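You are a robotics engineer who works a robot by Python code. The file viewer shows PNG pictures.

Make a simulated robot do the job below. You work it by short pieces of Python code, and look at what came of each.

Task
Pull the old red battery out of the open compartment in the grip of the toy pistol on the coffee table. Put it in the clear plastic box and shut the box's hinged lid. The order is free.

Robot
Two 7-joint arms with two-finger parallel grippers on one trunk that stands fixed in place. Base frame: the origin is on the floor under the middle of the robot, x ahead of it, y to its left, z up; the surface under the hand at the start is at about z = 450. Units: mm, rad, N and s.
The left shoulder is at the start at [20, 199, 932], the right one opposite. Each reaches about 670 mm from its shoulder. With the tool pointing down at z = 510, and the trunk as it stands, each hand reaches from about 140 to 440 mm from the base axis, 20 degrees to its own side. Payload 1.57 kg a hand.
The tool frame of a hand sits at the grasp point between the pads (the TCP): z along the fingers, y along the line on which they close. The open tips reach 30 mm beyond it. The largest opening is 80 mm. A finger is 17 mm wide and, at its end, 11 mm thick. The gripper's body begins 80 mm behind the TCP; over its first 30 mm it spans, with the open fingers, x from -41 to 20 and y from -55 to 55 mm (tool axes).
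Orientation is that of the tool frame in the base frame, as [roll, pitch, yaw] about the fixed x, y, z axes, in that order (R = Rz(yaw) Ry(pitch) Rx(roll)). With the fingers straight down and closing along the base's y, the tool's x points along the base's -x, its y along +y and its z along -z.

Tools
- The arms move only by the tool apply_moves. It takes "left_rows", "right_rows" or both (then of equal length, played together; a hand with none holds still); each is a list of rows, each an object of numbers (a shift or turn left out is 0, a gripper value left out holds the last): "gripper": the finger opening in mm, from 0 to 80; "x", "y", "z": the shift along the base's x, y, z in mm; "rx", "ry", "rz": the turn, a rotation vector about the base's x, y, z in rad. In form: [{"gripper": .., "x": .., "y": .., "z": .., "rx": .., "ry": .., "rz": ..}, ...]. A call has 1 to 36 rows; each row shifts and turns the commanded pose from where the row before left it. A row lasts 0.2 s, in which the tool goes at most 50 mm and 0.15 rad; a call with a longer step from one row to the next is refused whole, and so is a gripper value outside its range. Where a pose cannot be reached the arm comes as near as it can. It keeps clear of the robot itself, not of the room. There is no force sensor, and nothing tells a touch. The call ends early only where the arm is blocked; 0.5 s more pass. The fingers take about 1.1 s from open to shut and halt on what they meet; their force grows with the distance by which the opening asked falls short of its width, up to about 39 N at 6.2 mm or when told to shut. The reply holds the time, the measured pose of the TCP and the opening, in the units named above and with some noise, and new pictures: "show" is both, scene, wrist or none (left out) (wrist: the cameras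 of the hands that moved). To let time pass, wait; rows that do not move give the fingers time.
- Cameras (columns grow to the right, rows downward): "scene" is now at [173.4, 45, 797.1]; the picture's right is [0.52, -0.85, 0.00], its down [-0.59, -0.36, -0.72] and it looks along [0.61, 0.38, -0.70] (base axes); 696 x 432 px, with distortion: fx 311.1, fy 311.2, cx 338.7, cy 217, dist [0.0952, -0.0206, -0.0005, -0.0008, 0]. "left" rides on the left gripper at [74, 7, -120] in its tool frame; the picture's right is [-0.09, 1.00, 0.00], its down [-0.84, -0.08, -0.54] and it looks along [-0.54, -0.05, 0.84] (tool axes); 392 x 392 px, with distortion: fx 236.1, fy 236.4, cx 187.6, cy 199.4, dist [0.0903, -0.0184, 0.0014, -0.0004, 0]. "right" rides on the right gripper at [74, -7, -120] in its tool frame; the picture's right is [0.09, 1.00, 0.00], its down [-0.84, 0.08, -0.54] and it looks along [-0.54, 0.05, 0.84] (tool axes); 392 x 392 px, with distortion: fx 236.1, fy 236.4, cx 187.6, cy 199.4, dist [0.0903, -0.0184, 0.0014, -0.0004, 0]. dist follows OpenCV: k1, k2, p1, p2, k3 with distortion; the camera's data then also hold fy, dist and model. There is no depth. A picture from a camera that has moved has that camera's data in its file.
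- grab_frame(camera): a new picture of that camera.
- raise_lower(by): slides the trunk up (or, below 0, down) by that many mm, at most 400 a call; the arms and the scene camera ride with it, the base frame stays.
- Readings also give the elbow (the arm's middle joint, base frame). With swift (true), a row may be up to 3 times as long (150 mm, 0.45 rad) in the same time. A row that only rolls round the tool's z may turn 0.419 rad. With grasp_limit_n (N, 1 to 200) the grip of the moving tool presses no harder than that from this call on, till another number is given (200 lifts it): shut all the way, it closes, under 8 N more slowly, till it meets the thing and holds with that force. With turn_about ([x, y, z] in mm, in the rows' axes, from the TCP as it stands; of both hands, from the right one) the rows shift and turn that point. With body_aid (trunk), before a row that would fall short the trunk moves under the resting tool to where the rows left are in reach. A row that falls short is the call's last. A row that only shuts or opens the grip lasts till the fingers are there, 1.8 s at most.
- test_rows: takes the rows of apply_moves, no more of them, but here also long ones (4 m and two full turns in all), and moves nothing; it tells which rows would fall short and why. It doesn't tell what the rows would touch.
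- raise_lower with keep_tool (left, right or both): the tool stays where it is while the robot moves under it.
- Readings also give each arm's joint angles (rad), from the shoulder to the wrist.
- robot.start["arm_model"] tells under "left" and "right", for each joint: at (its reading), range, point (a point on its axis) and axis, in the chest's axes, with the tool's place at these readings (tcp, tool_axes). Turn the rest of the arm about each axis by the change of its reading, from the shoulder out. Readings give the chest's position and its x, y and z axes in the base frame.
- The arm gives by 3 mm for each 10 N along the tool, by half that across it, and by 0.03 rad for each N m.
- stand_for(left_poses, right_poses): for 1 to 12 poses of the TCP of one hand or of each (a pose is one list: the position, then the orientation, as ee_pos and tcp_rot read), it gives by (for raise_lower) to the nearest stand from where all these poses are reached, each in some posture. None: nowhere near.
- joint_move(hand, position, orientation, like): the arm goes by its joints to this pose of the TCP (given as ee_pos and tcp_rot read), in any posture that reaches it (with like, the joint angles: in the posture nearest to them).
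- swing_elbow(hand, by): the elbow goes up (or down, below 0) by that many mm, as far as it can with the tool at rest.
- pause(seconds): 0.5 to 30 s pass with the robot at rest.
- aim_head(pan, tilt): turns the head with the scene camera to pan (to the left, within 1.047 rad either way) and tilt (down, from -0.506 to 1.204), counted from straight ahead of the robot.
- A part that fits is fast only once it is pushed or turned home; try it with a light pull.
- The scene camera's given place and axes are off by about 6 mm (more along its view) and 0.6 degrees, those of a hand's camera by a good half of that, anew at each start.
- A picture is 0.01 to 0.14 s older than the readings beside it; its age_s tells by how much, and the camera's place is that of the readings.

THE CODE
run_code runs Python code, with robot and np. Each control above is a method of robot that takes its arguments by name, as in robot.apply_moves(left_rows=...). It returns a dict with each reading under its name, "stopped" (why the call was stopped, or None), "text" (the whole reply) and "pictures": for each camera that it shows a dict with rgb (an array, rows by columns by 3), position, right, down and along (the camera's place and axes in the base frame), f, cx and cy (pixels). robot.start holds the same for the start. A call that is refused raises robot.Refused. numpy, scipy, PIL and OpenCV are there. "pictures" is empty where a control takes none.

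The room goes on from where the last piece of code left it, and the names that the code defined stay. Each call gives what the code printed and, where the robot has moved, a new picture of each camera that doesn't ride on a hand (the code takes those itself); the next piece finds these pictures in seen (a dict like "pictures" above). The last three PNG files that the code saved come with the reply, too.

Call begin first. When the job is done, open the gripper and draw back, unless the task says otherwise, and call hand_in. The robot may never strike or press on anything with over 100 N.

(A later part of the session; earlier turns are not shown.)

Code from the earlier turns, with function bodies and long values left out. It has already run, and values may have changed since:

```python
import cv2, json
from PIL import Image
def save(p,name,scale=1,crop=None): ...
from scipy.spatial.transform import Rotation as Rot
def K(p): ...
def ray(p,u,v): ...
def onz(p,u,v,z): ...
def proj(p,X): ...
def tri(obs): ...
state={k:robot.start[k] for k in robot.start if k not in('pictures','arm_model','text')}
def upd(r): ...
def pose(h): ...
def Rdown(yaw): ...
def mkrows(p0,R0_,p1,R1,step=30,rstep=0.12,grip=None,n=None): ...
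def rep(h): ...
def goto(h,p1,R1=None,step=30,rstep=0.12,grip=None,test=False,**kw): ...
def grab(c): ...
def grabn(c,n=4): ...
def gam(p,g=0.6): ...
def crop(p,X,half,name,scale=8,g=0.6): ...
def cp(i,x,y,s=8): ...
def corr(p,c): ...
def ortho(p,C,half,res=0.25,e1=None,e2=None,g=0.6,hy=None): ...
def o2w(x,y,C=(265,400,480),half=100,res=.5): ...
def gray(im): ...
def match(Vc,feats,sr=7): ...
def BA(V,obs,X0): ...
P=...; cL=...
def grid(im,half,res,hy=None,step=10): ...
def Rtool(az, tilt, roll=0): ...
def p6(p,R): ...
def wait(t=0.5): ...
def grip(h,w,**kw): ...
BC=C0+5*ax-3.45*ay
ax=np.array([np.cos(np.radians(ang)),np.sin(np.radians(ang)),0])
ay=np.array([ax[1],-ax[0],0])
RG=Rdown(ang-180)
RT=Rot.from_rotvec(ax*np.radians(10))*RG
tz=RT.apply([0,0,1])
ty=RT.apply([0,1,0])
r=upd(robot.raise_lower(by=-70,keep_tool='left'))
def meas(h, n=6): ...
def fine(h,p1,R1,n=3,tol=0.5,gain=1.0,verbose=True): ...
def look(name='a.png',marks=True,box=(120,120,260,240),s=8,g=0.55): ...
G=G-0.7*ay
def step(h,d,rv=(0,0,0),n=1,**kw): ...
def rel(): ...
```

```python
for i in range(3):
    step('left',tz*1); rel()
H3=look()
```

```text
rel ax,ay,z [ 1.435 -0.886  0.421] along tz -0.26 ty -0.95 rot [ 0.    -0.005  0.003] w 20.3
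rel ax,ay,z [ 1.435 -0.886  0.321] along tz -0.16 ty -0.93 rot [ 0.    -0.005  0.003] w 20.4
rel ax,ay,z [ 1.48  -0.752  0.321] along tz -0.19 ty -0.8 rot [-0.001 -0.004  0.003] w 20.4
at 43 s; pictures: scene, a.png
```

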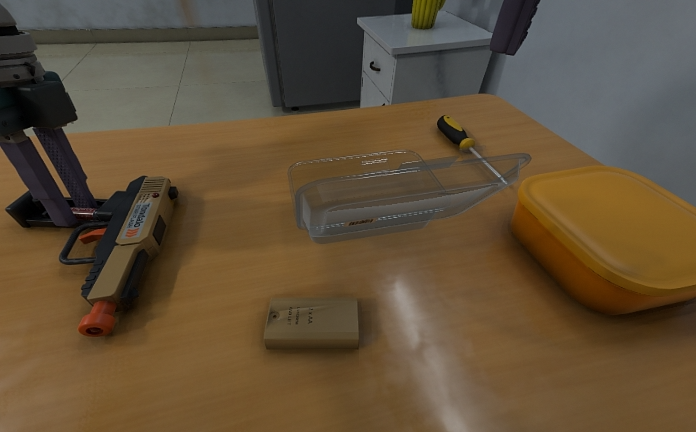

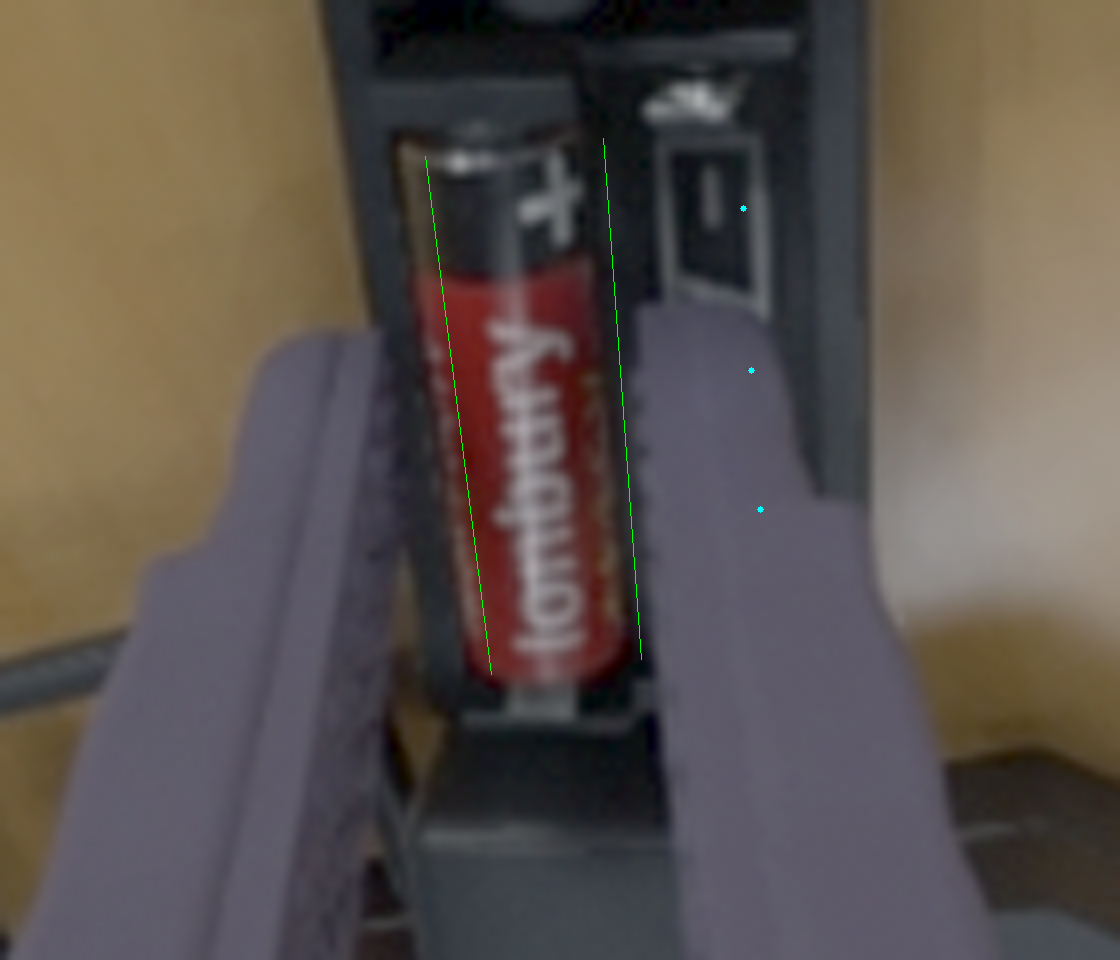

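```python
step('left',-tz*2); rel()
grip('left',0,grasp_limit_n=200); wait(0.5); rel()
H4=look(marks=False)
def scn(name='b.png',box=(0,140,220,350),s=5):
    p=grabn('scene',3); save(gam(p,0.7),name,s,box); return p
SA=scn()
```

```text
rel ax,ay,z [ 0.809 -0.305  0.621] along tz -0.56 ty -0.41 rot [-0.001 -0.004  0.003] w 20.2
left width 12.5
rel ax,ay,z [0.763 0.678 2.021] along tz -2.11 ty 0.32 rot [-0.    -0.006  0.003] w 12.5
at 45 s; pictures: scene, a.png, b.png
```

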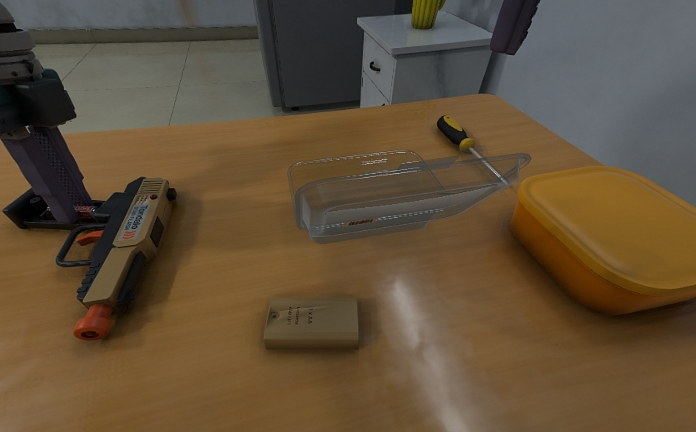

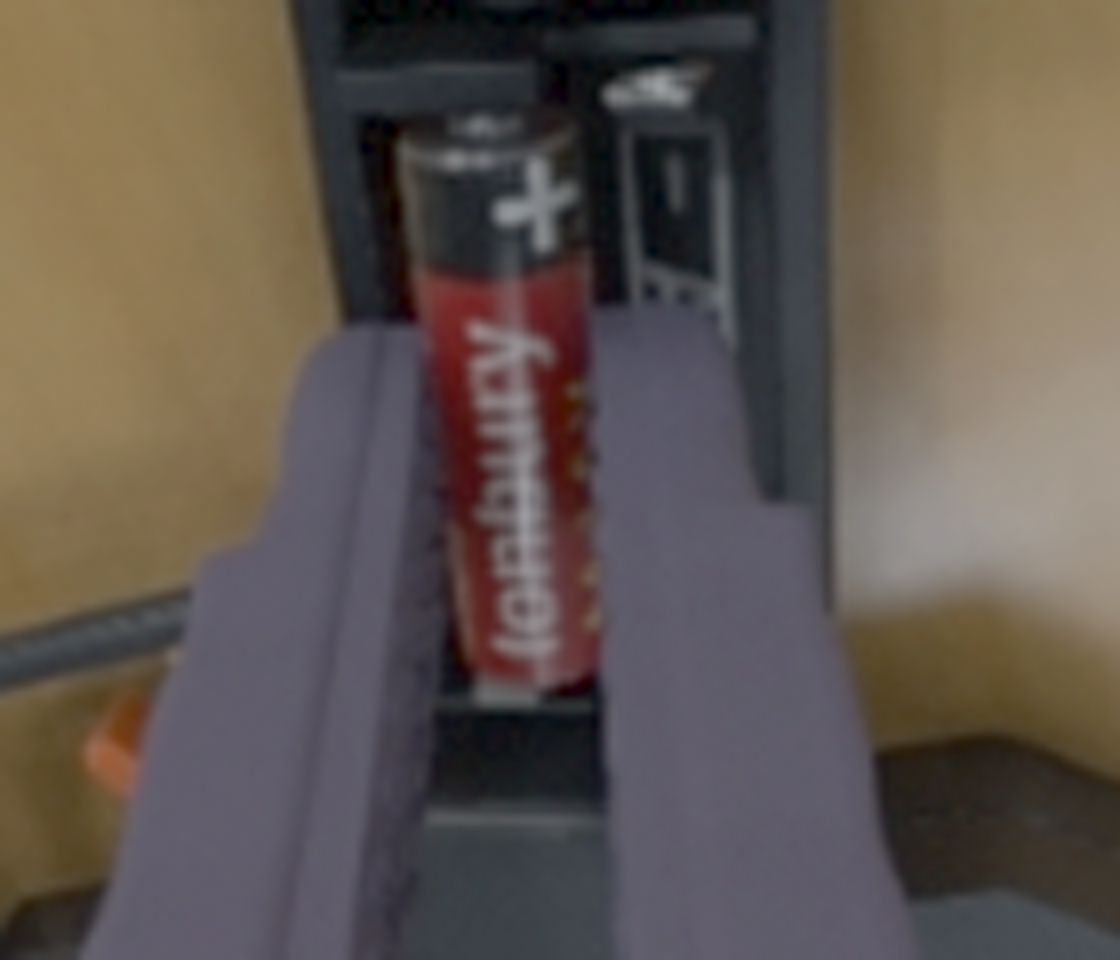

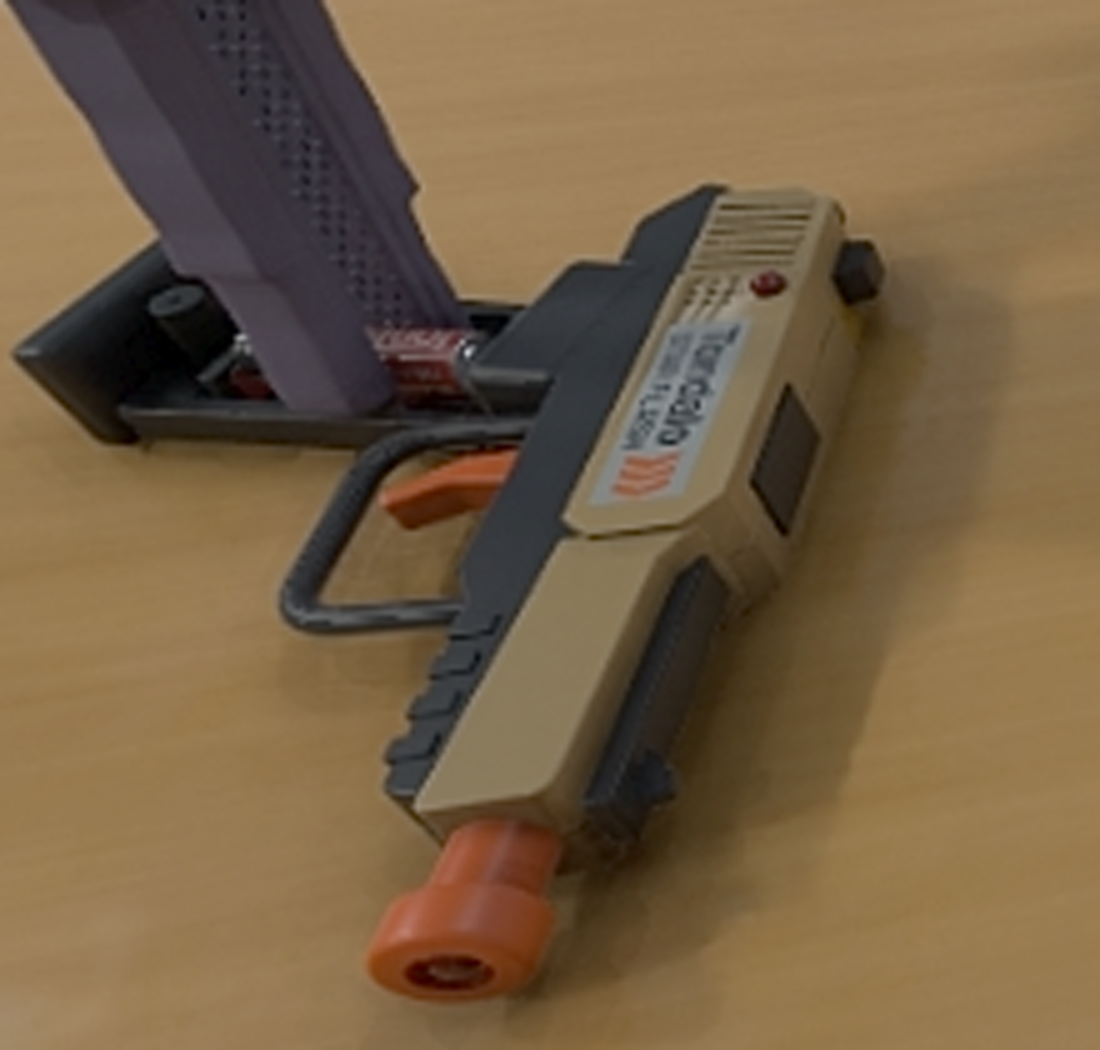

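```python
step('left',[0,0,6],n=4); rel()
H5=look(marks=False); SB=scn()
```

```text
rel ax,ay,z [0.719 0.321 3.721] along tz -3.72 ty -0.33 rot [-0.    -0.004  0.003] w 12.5
at 47 s; pictures: scene, a.png, b.png
```

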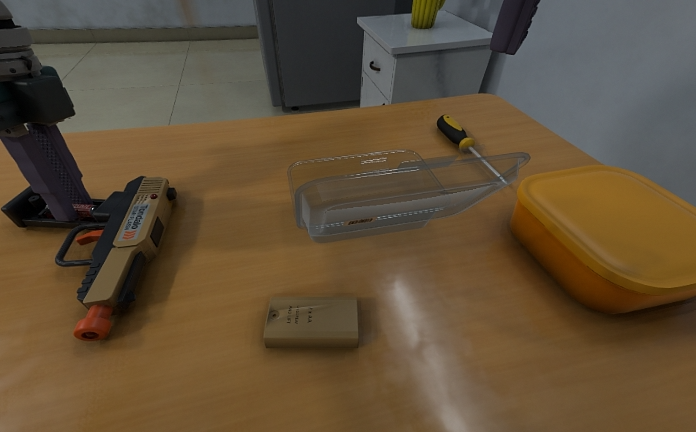

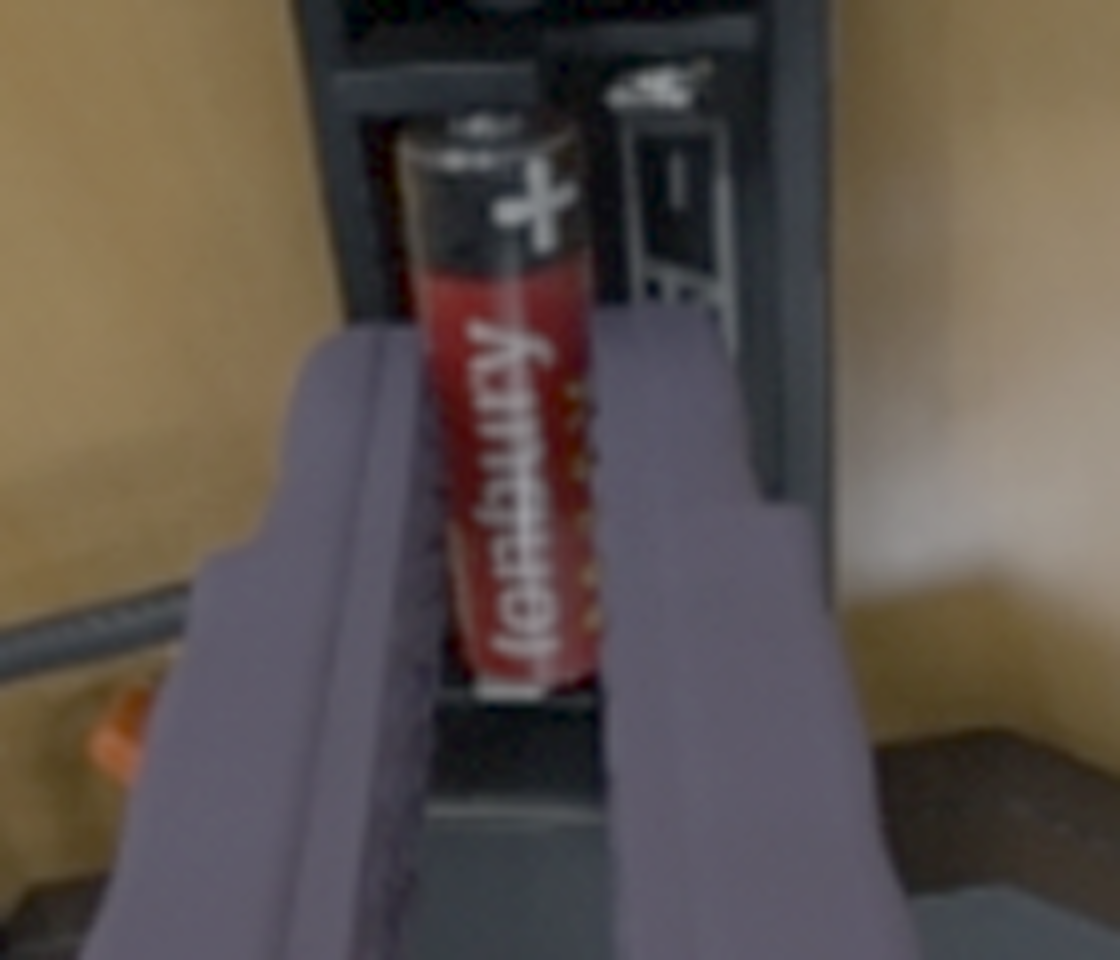

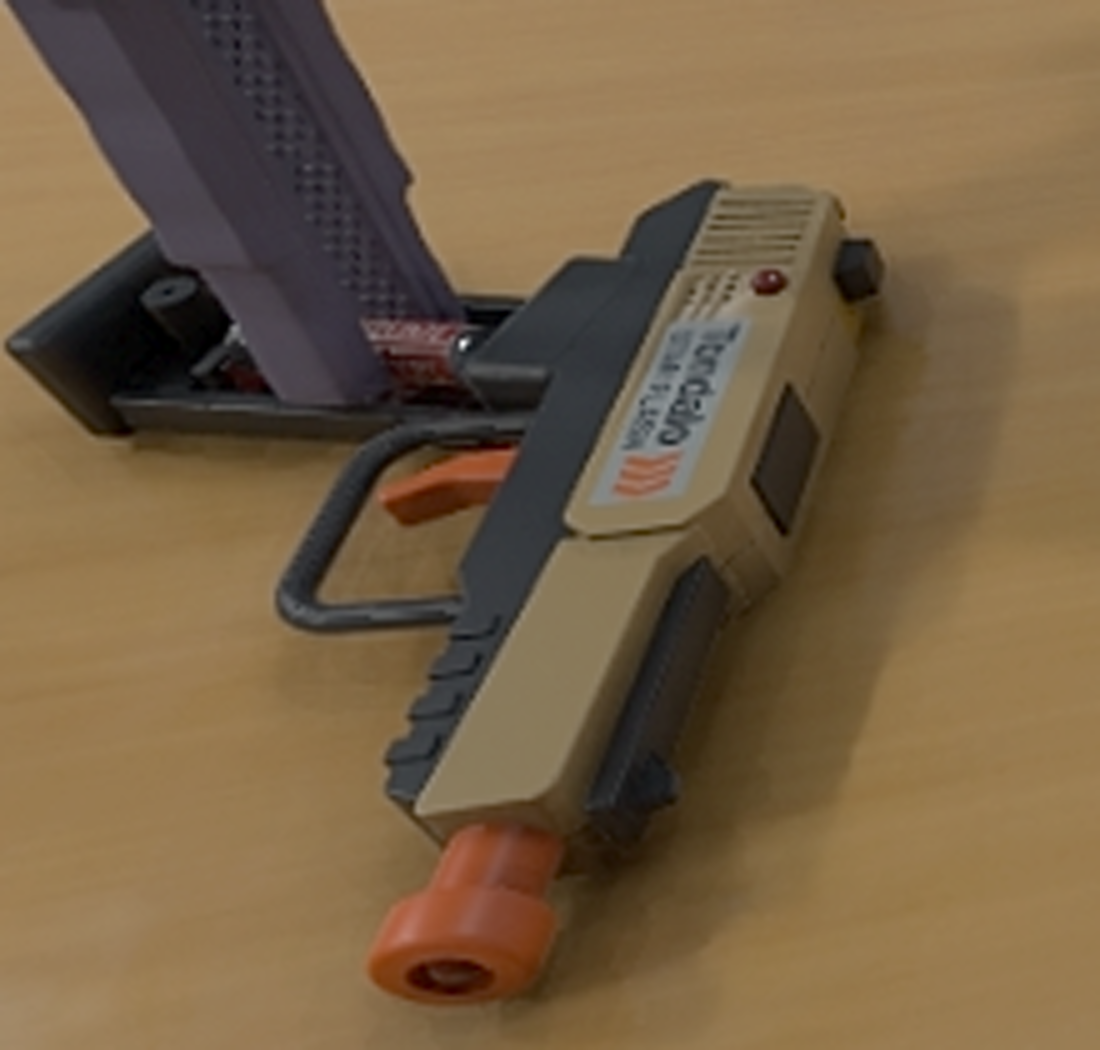

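```python
step('left',[0,0,-2.5],n=2); rel()
p,R=pose('left')
piv=(BC-0.7*ay+25*ax)-p
print(piv)
rv=-ay*np.radians(1.0)
rows=[dict(rx=float(rv[0]),ry=float(rv[1]),rz=0.0) for _ in range(18)]
print(robot.test_rows(left_rows=rows,turn_about=[float(v) for v in piv])['text'])
```

```text
rel ax,ay,z [ 0.809 -0.976  3.021] along tz -2.81 ty -1.49 rot [-0.001 -0.005  0.003] w 12.5
[-14.26   19.914 -30.3  ]
every row is in reach
at 47 s; pictures: scene
```

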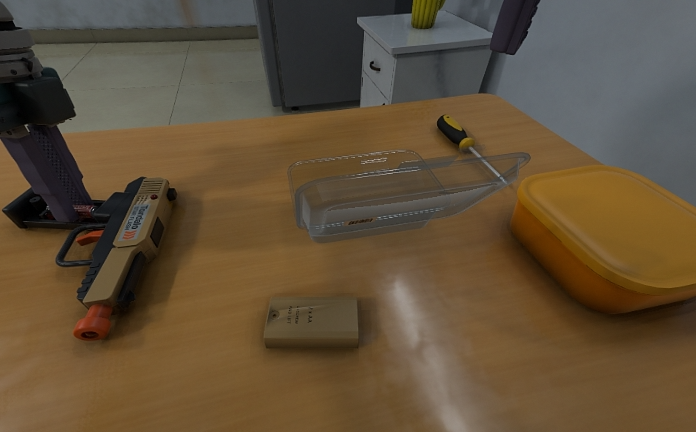

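```python
PV=BC-0.7*ay+25*ax
def tip(deg,n):
    p,R=pose('left'); piv=PV-p
    step('left',[0,0,0],-ay*np.radians(deg),n=n,turn_about=[float(v) for v in piv]); rel()
tip(6,8)
H6=look(marks=False); SB=scn()
```

```text
rel ax,ay,z [2.731 0.098 6.121] along tz -6.04 ty -0.97 rot [-0.091 -0.051  0.003] w 12.5
at 49 s; pictures: scene, a.png, b.png
```

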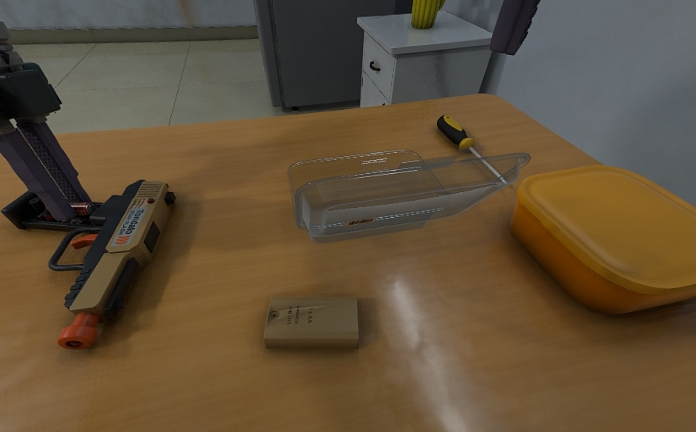

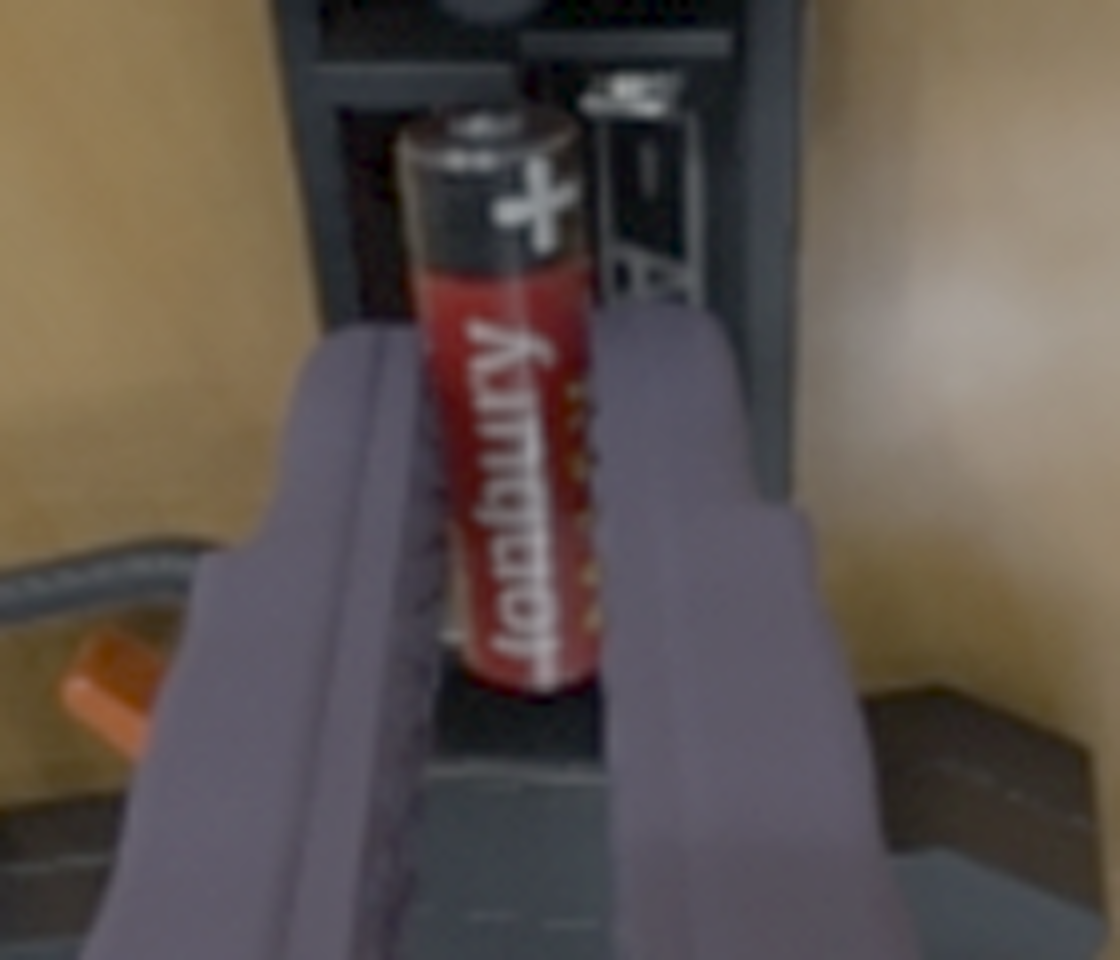

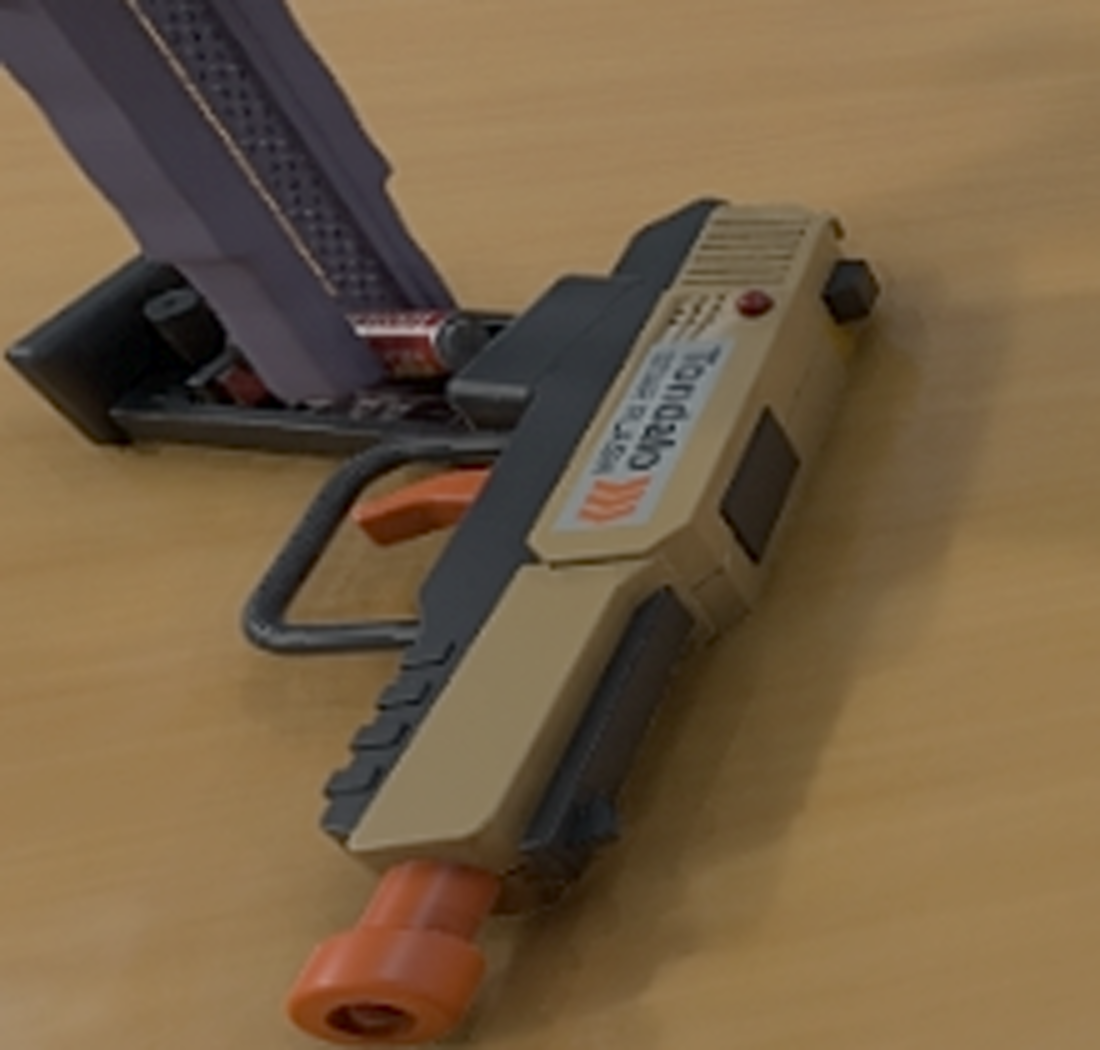

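```python
step('left',[0,0,6],n=5); rel()
H7=look(marks=False); SB=scn()
```

```text
rel ax,ay,z [ 4.654  0.278 12.121] along tz -11.99 ty -1.83 rot [-0.089 -0.05   0.002] w 12.5
at 51 s; pictures: scene, a.png, b.png
```

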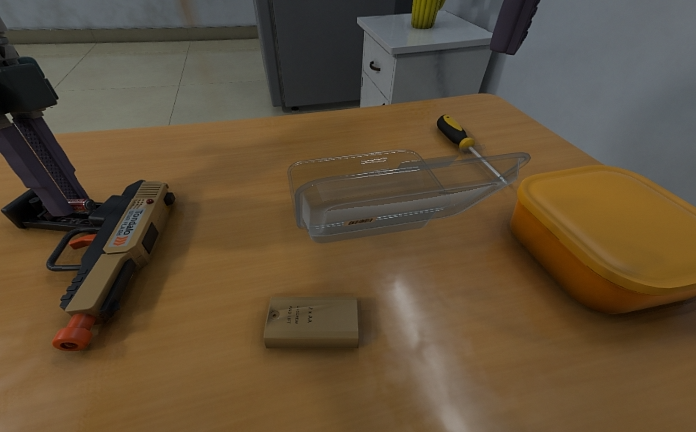

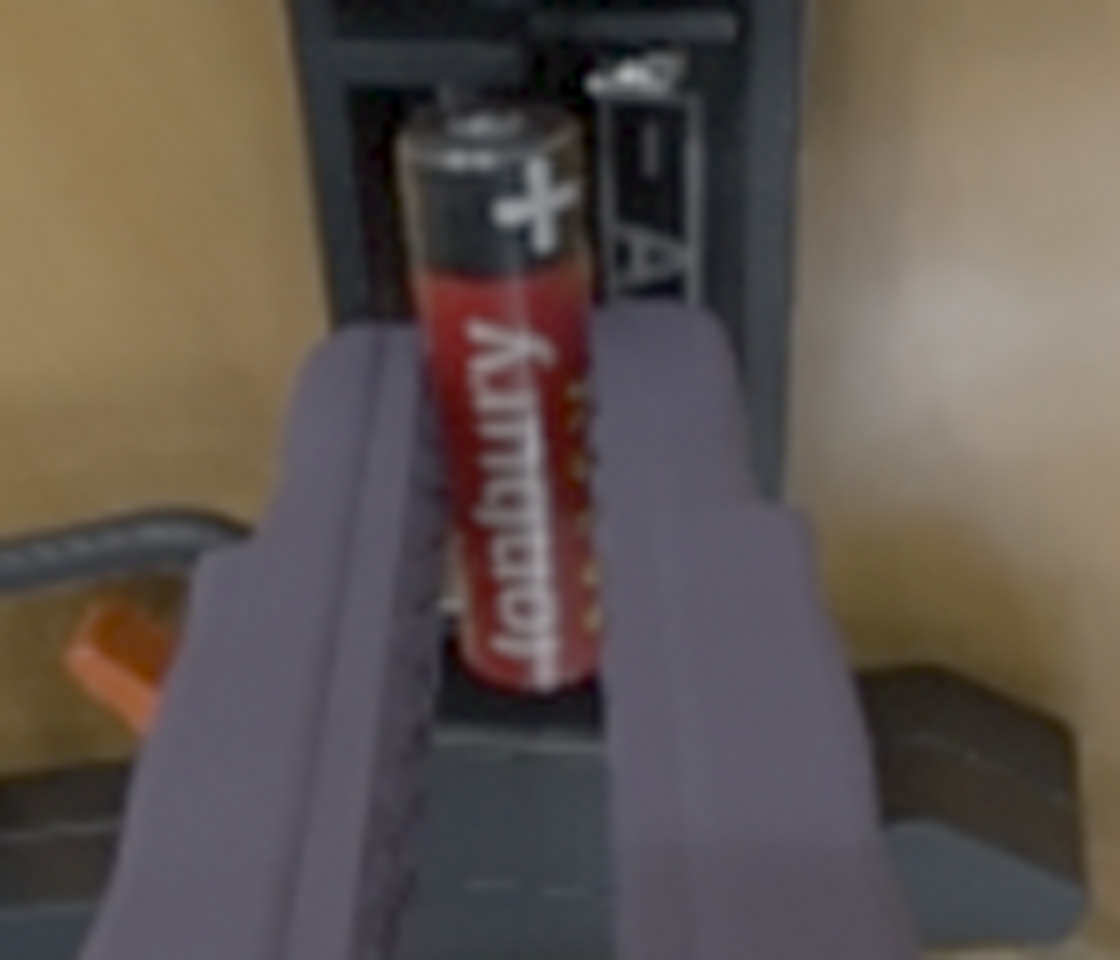

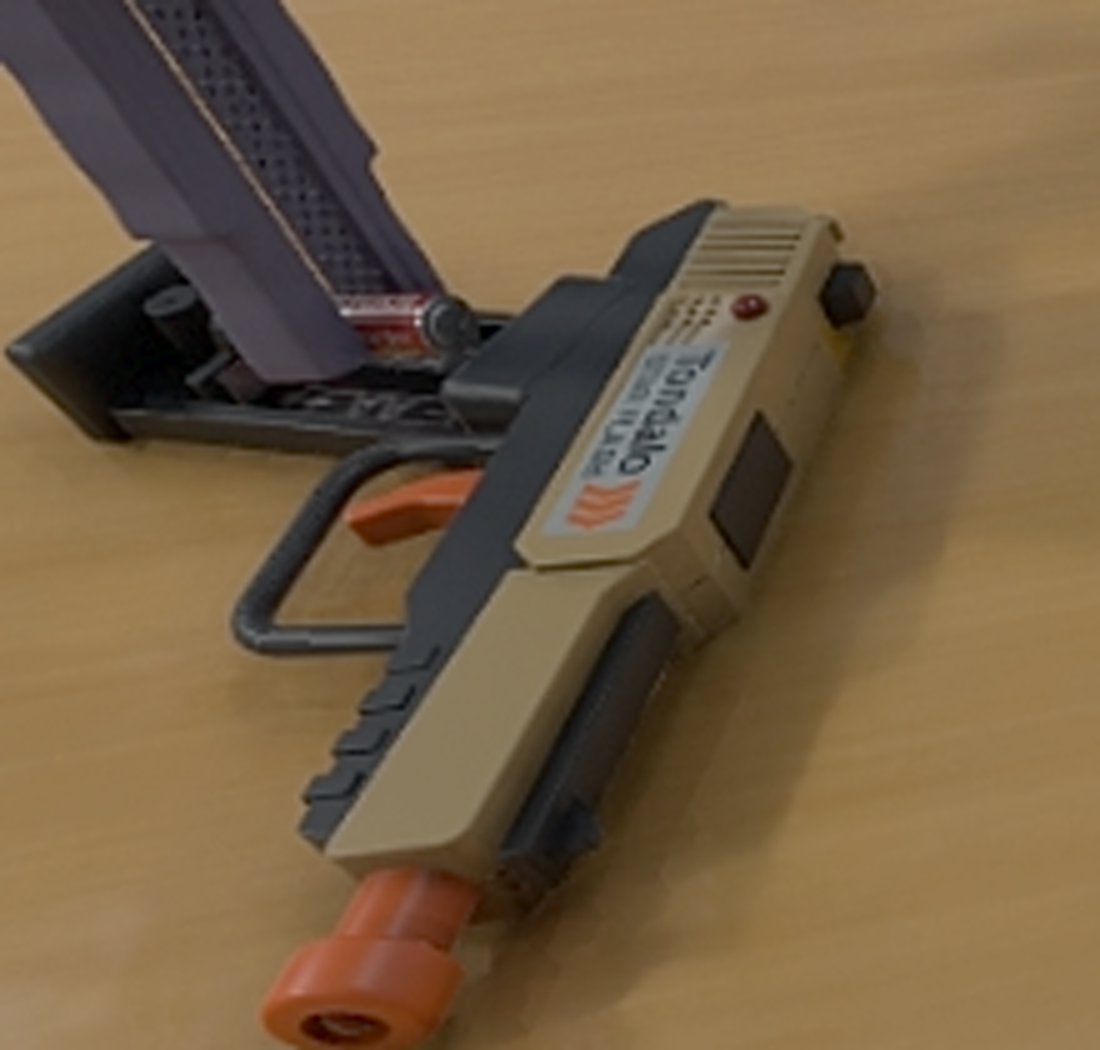

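```python
step('left',[0,0,24],n=8)
p,R=pose('left')
goto('left',[270,420,610],RG,step=12,rstep=0.04)
wait(0.5)
La=corr(grabn('left'),cL); save(gam(La,.7),'a.png',2.5)
Sa=grabn('scene'); save(gam(Sa,.8),'b.png',5,(270,130,550,260))
Ra=grabn('right'); save(gam(Ra,.8),'c.png',3)
```

```text
left [271.1 420.5 610.8] rpy [3.141, 0.006, 2.026] w 12.5 q [0.419, 1.532, -0.564, 1.738, 1.515, -1.429, -0.925] elb [49.0, 433.0, 848.4] chest z 864.7 stopped None
at 56 s; pictures: scene, a.png, b.png, c.png
```

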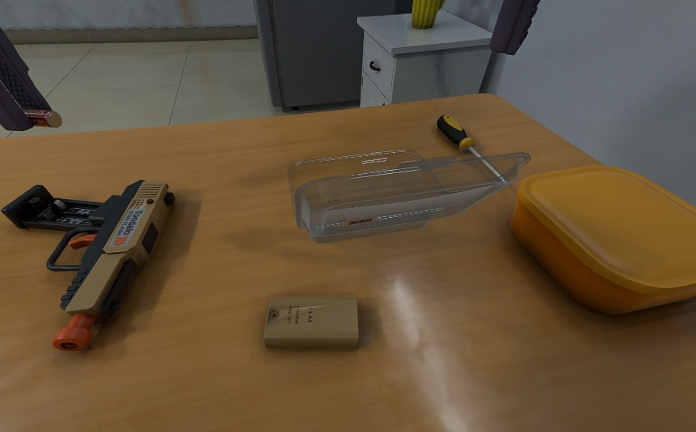

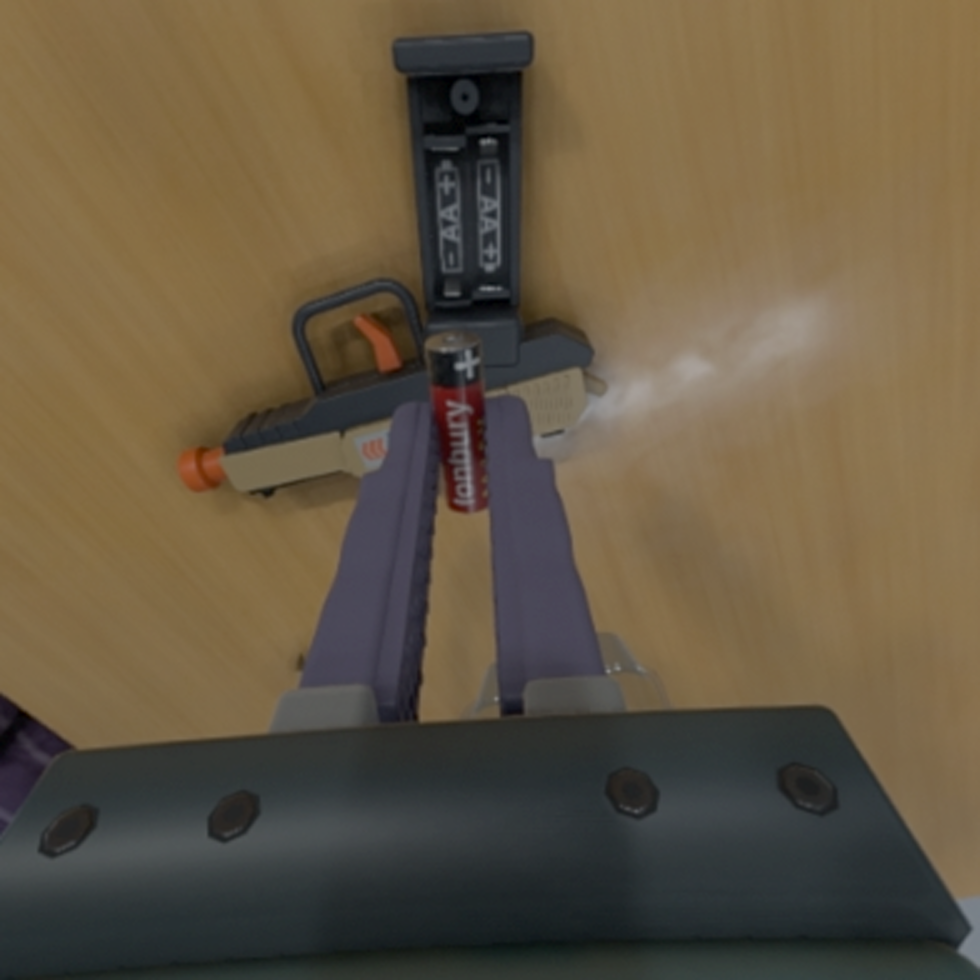

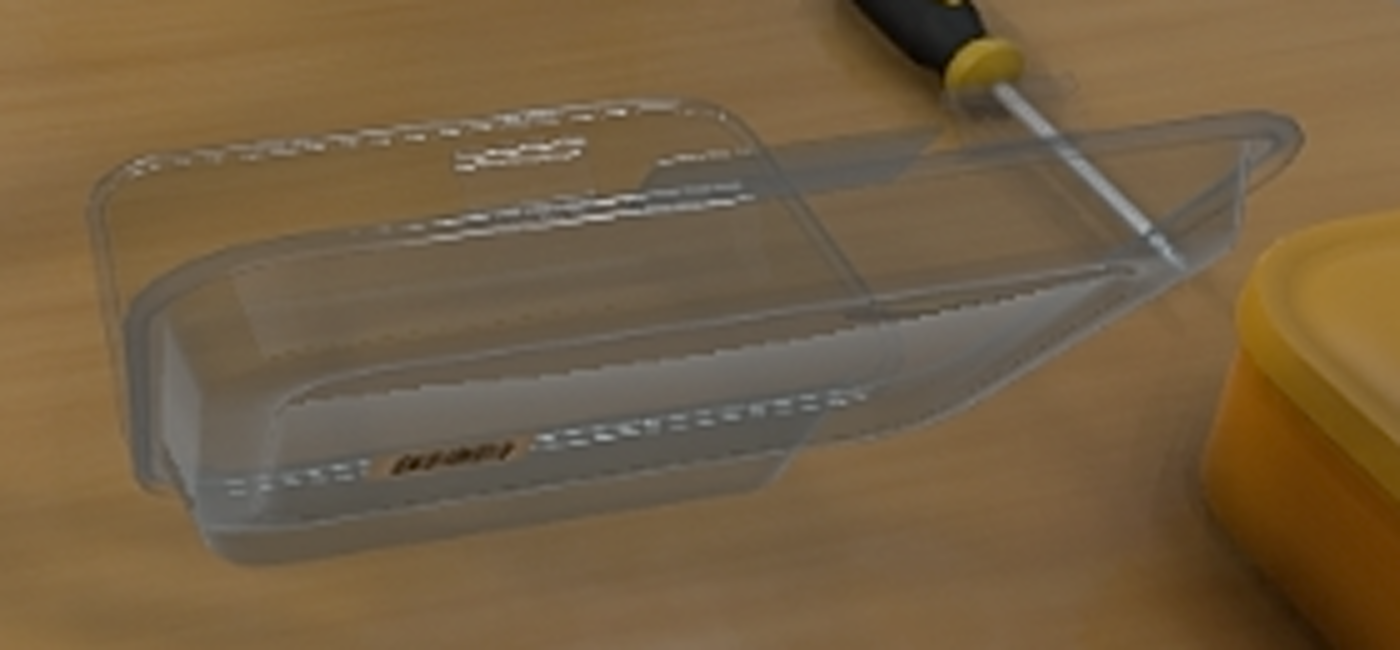

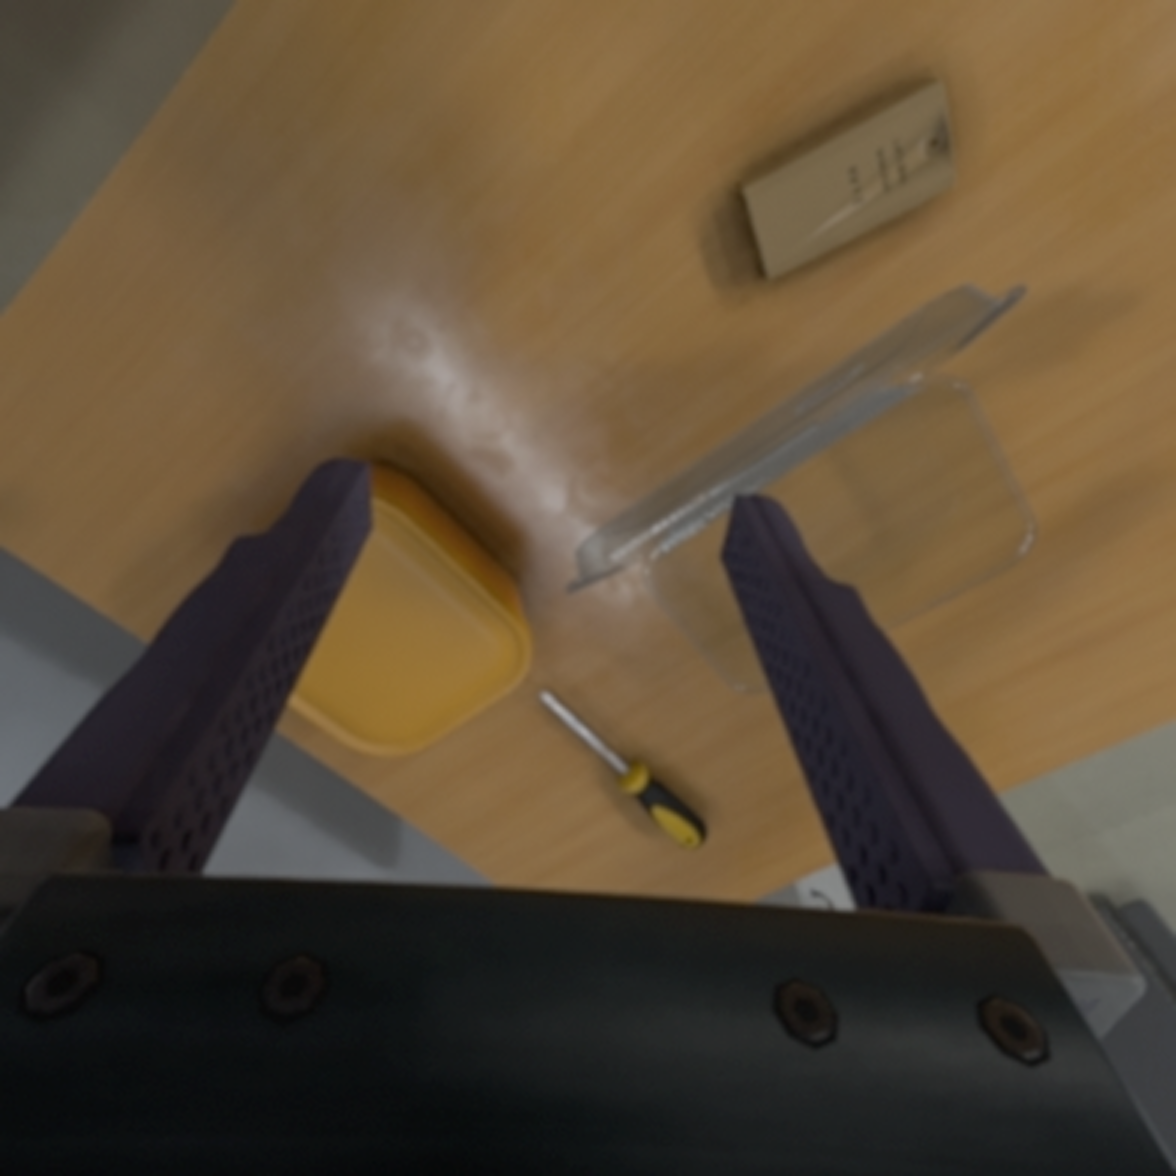

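```python
goto('right',[340,-110,730],step=30)
wait(0.5); Rb=grabn('right')
goto('left',[350,290,640],Rdown(-45),step=15,rstep=0.05)
wait(0.5); Lb=corr(grabn('left'),cL); save(gam(Lb,.7),'a.png',3)
goto('left',[430,210,660],Rdown(-45),test=True)
save(gam(Rb,.8),'c.png',3)
```

```text
right [ 338.  -110.9  730.5] rpy [3.14, 0.001, -3.141] w 80.0 q [1.59, 0.536, -1.285, 1.728, -1.506, 1.857, -1.936] elb [239.0, -299.8, 878.1] chest z 865.0 stopped None
left [350.8 289.1 639.8] rpy [-3.138, -0.002, 2.361] w 12.5 q [1.0, 0.967, -0.836, 1.7, 1.285, -1.848, -0.206] elb [157.5, 385.4, 796.3] chest z 863.7 stopped None
every row is in reach
at 61 s; pictures: scene, a.png, c.png
```

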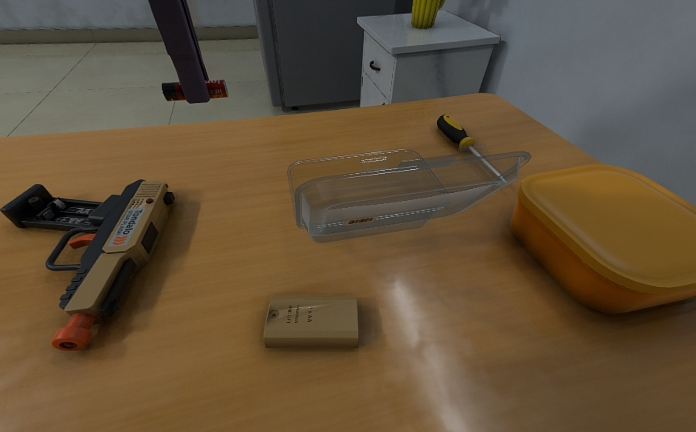

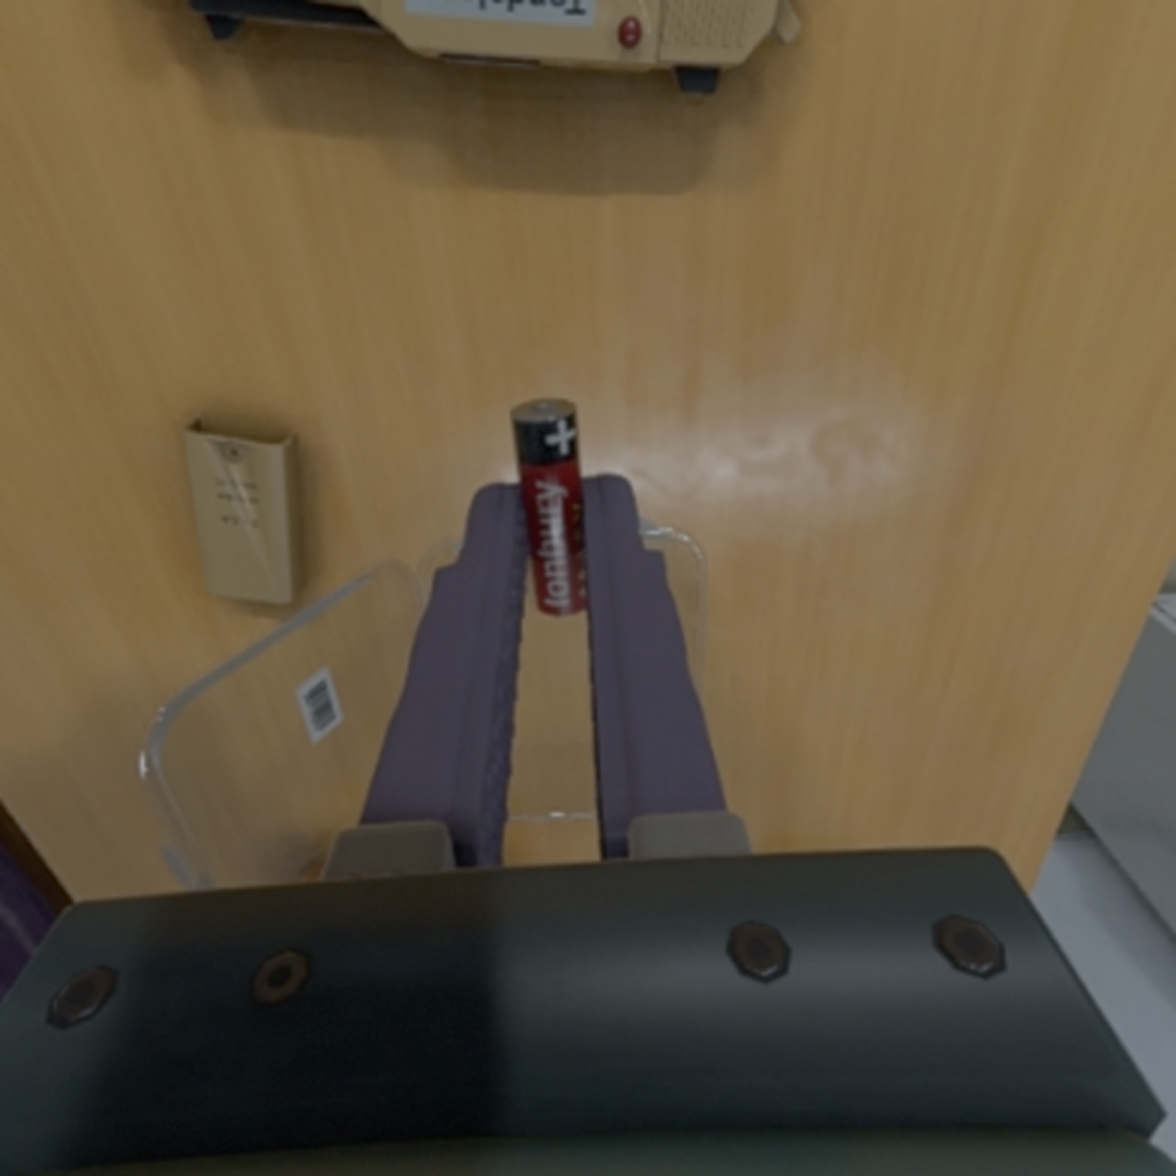

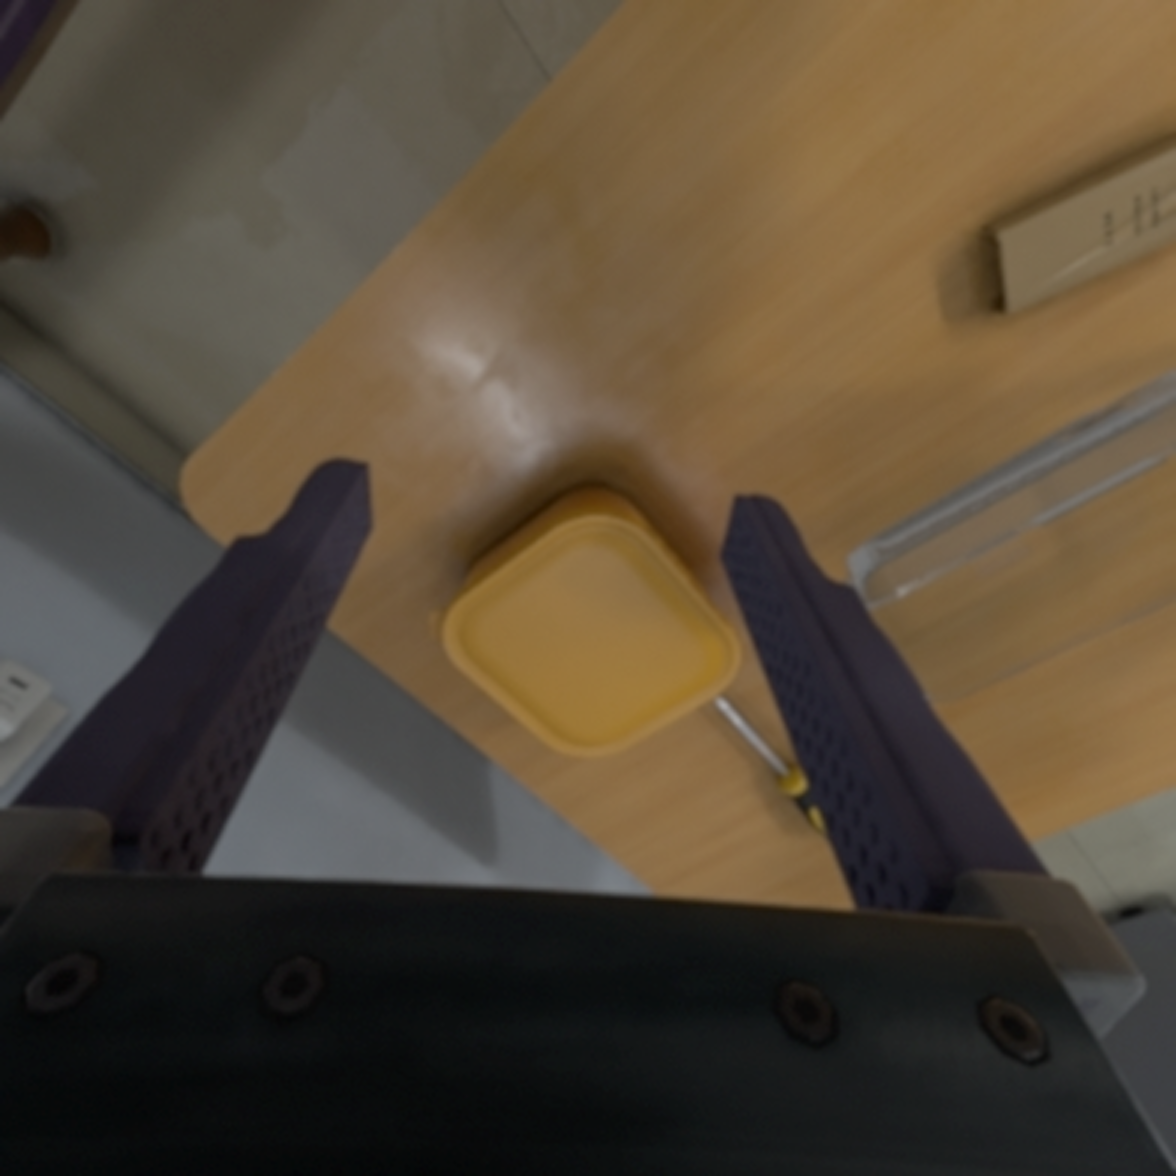

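```python
goto('left',[450,190,650],Rdown(-45),test=True)
goto('left',[450,190,650],Rdown(-45),step=15,rstep=0.05)
wait(0.5); Lc=corr(grabn('left'),cL); save(gam(Lc,.7),'a.png',3)
```

```text
every row is in reach
left [450.3 191.1 651. ] rpy [3.138, 0.002, 2.357] w 12.5 q [1.358, 0.412, -1.098, 0.997, 1.187, -1.777, -0.288] elb [245.8, 273.6, 824.9] chest z 862.0 stopped None
at 64 s; pictures: scene, a.png
```

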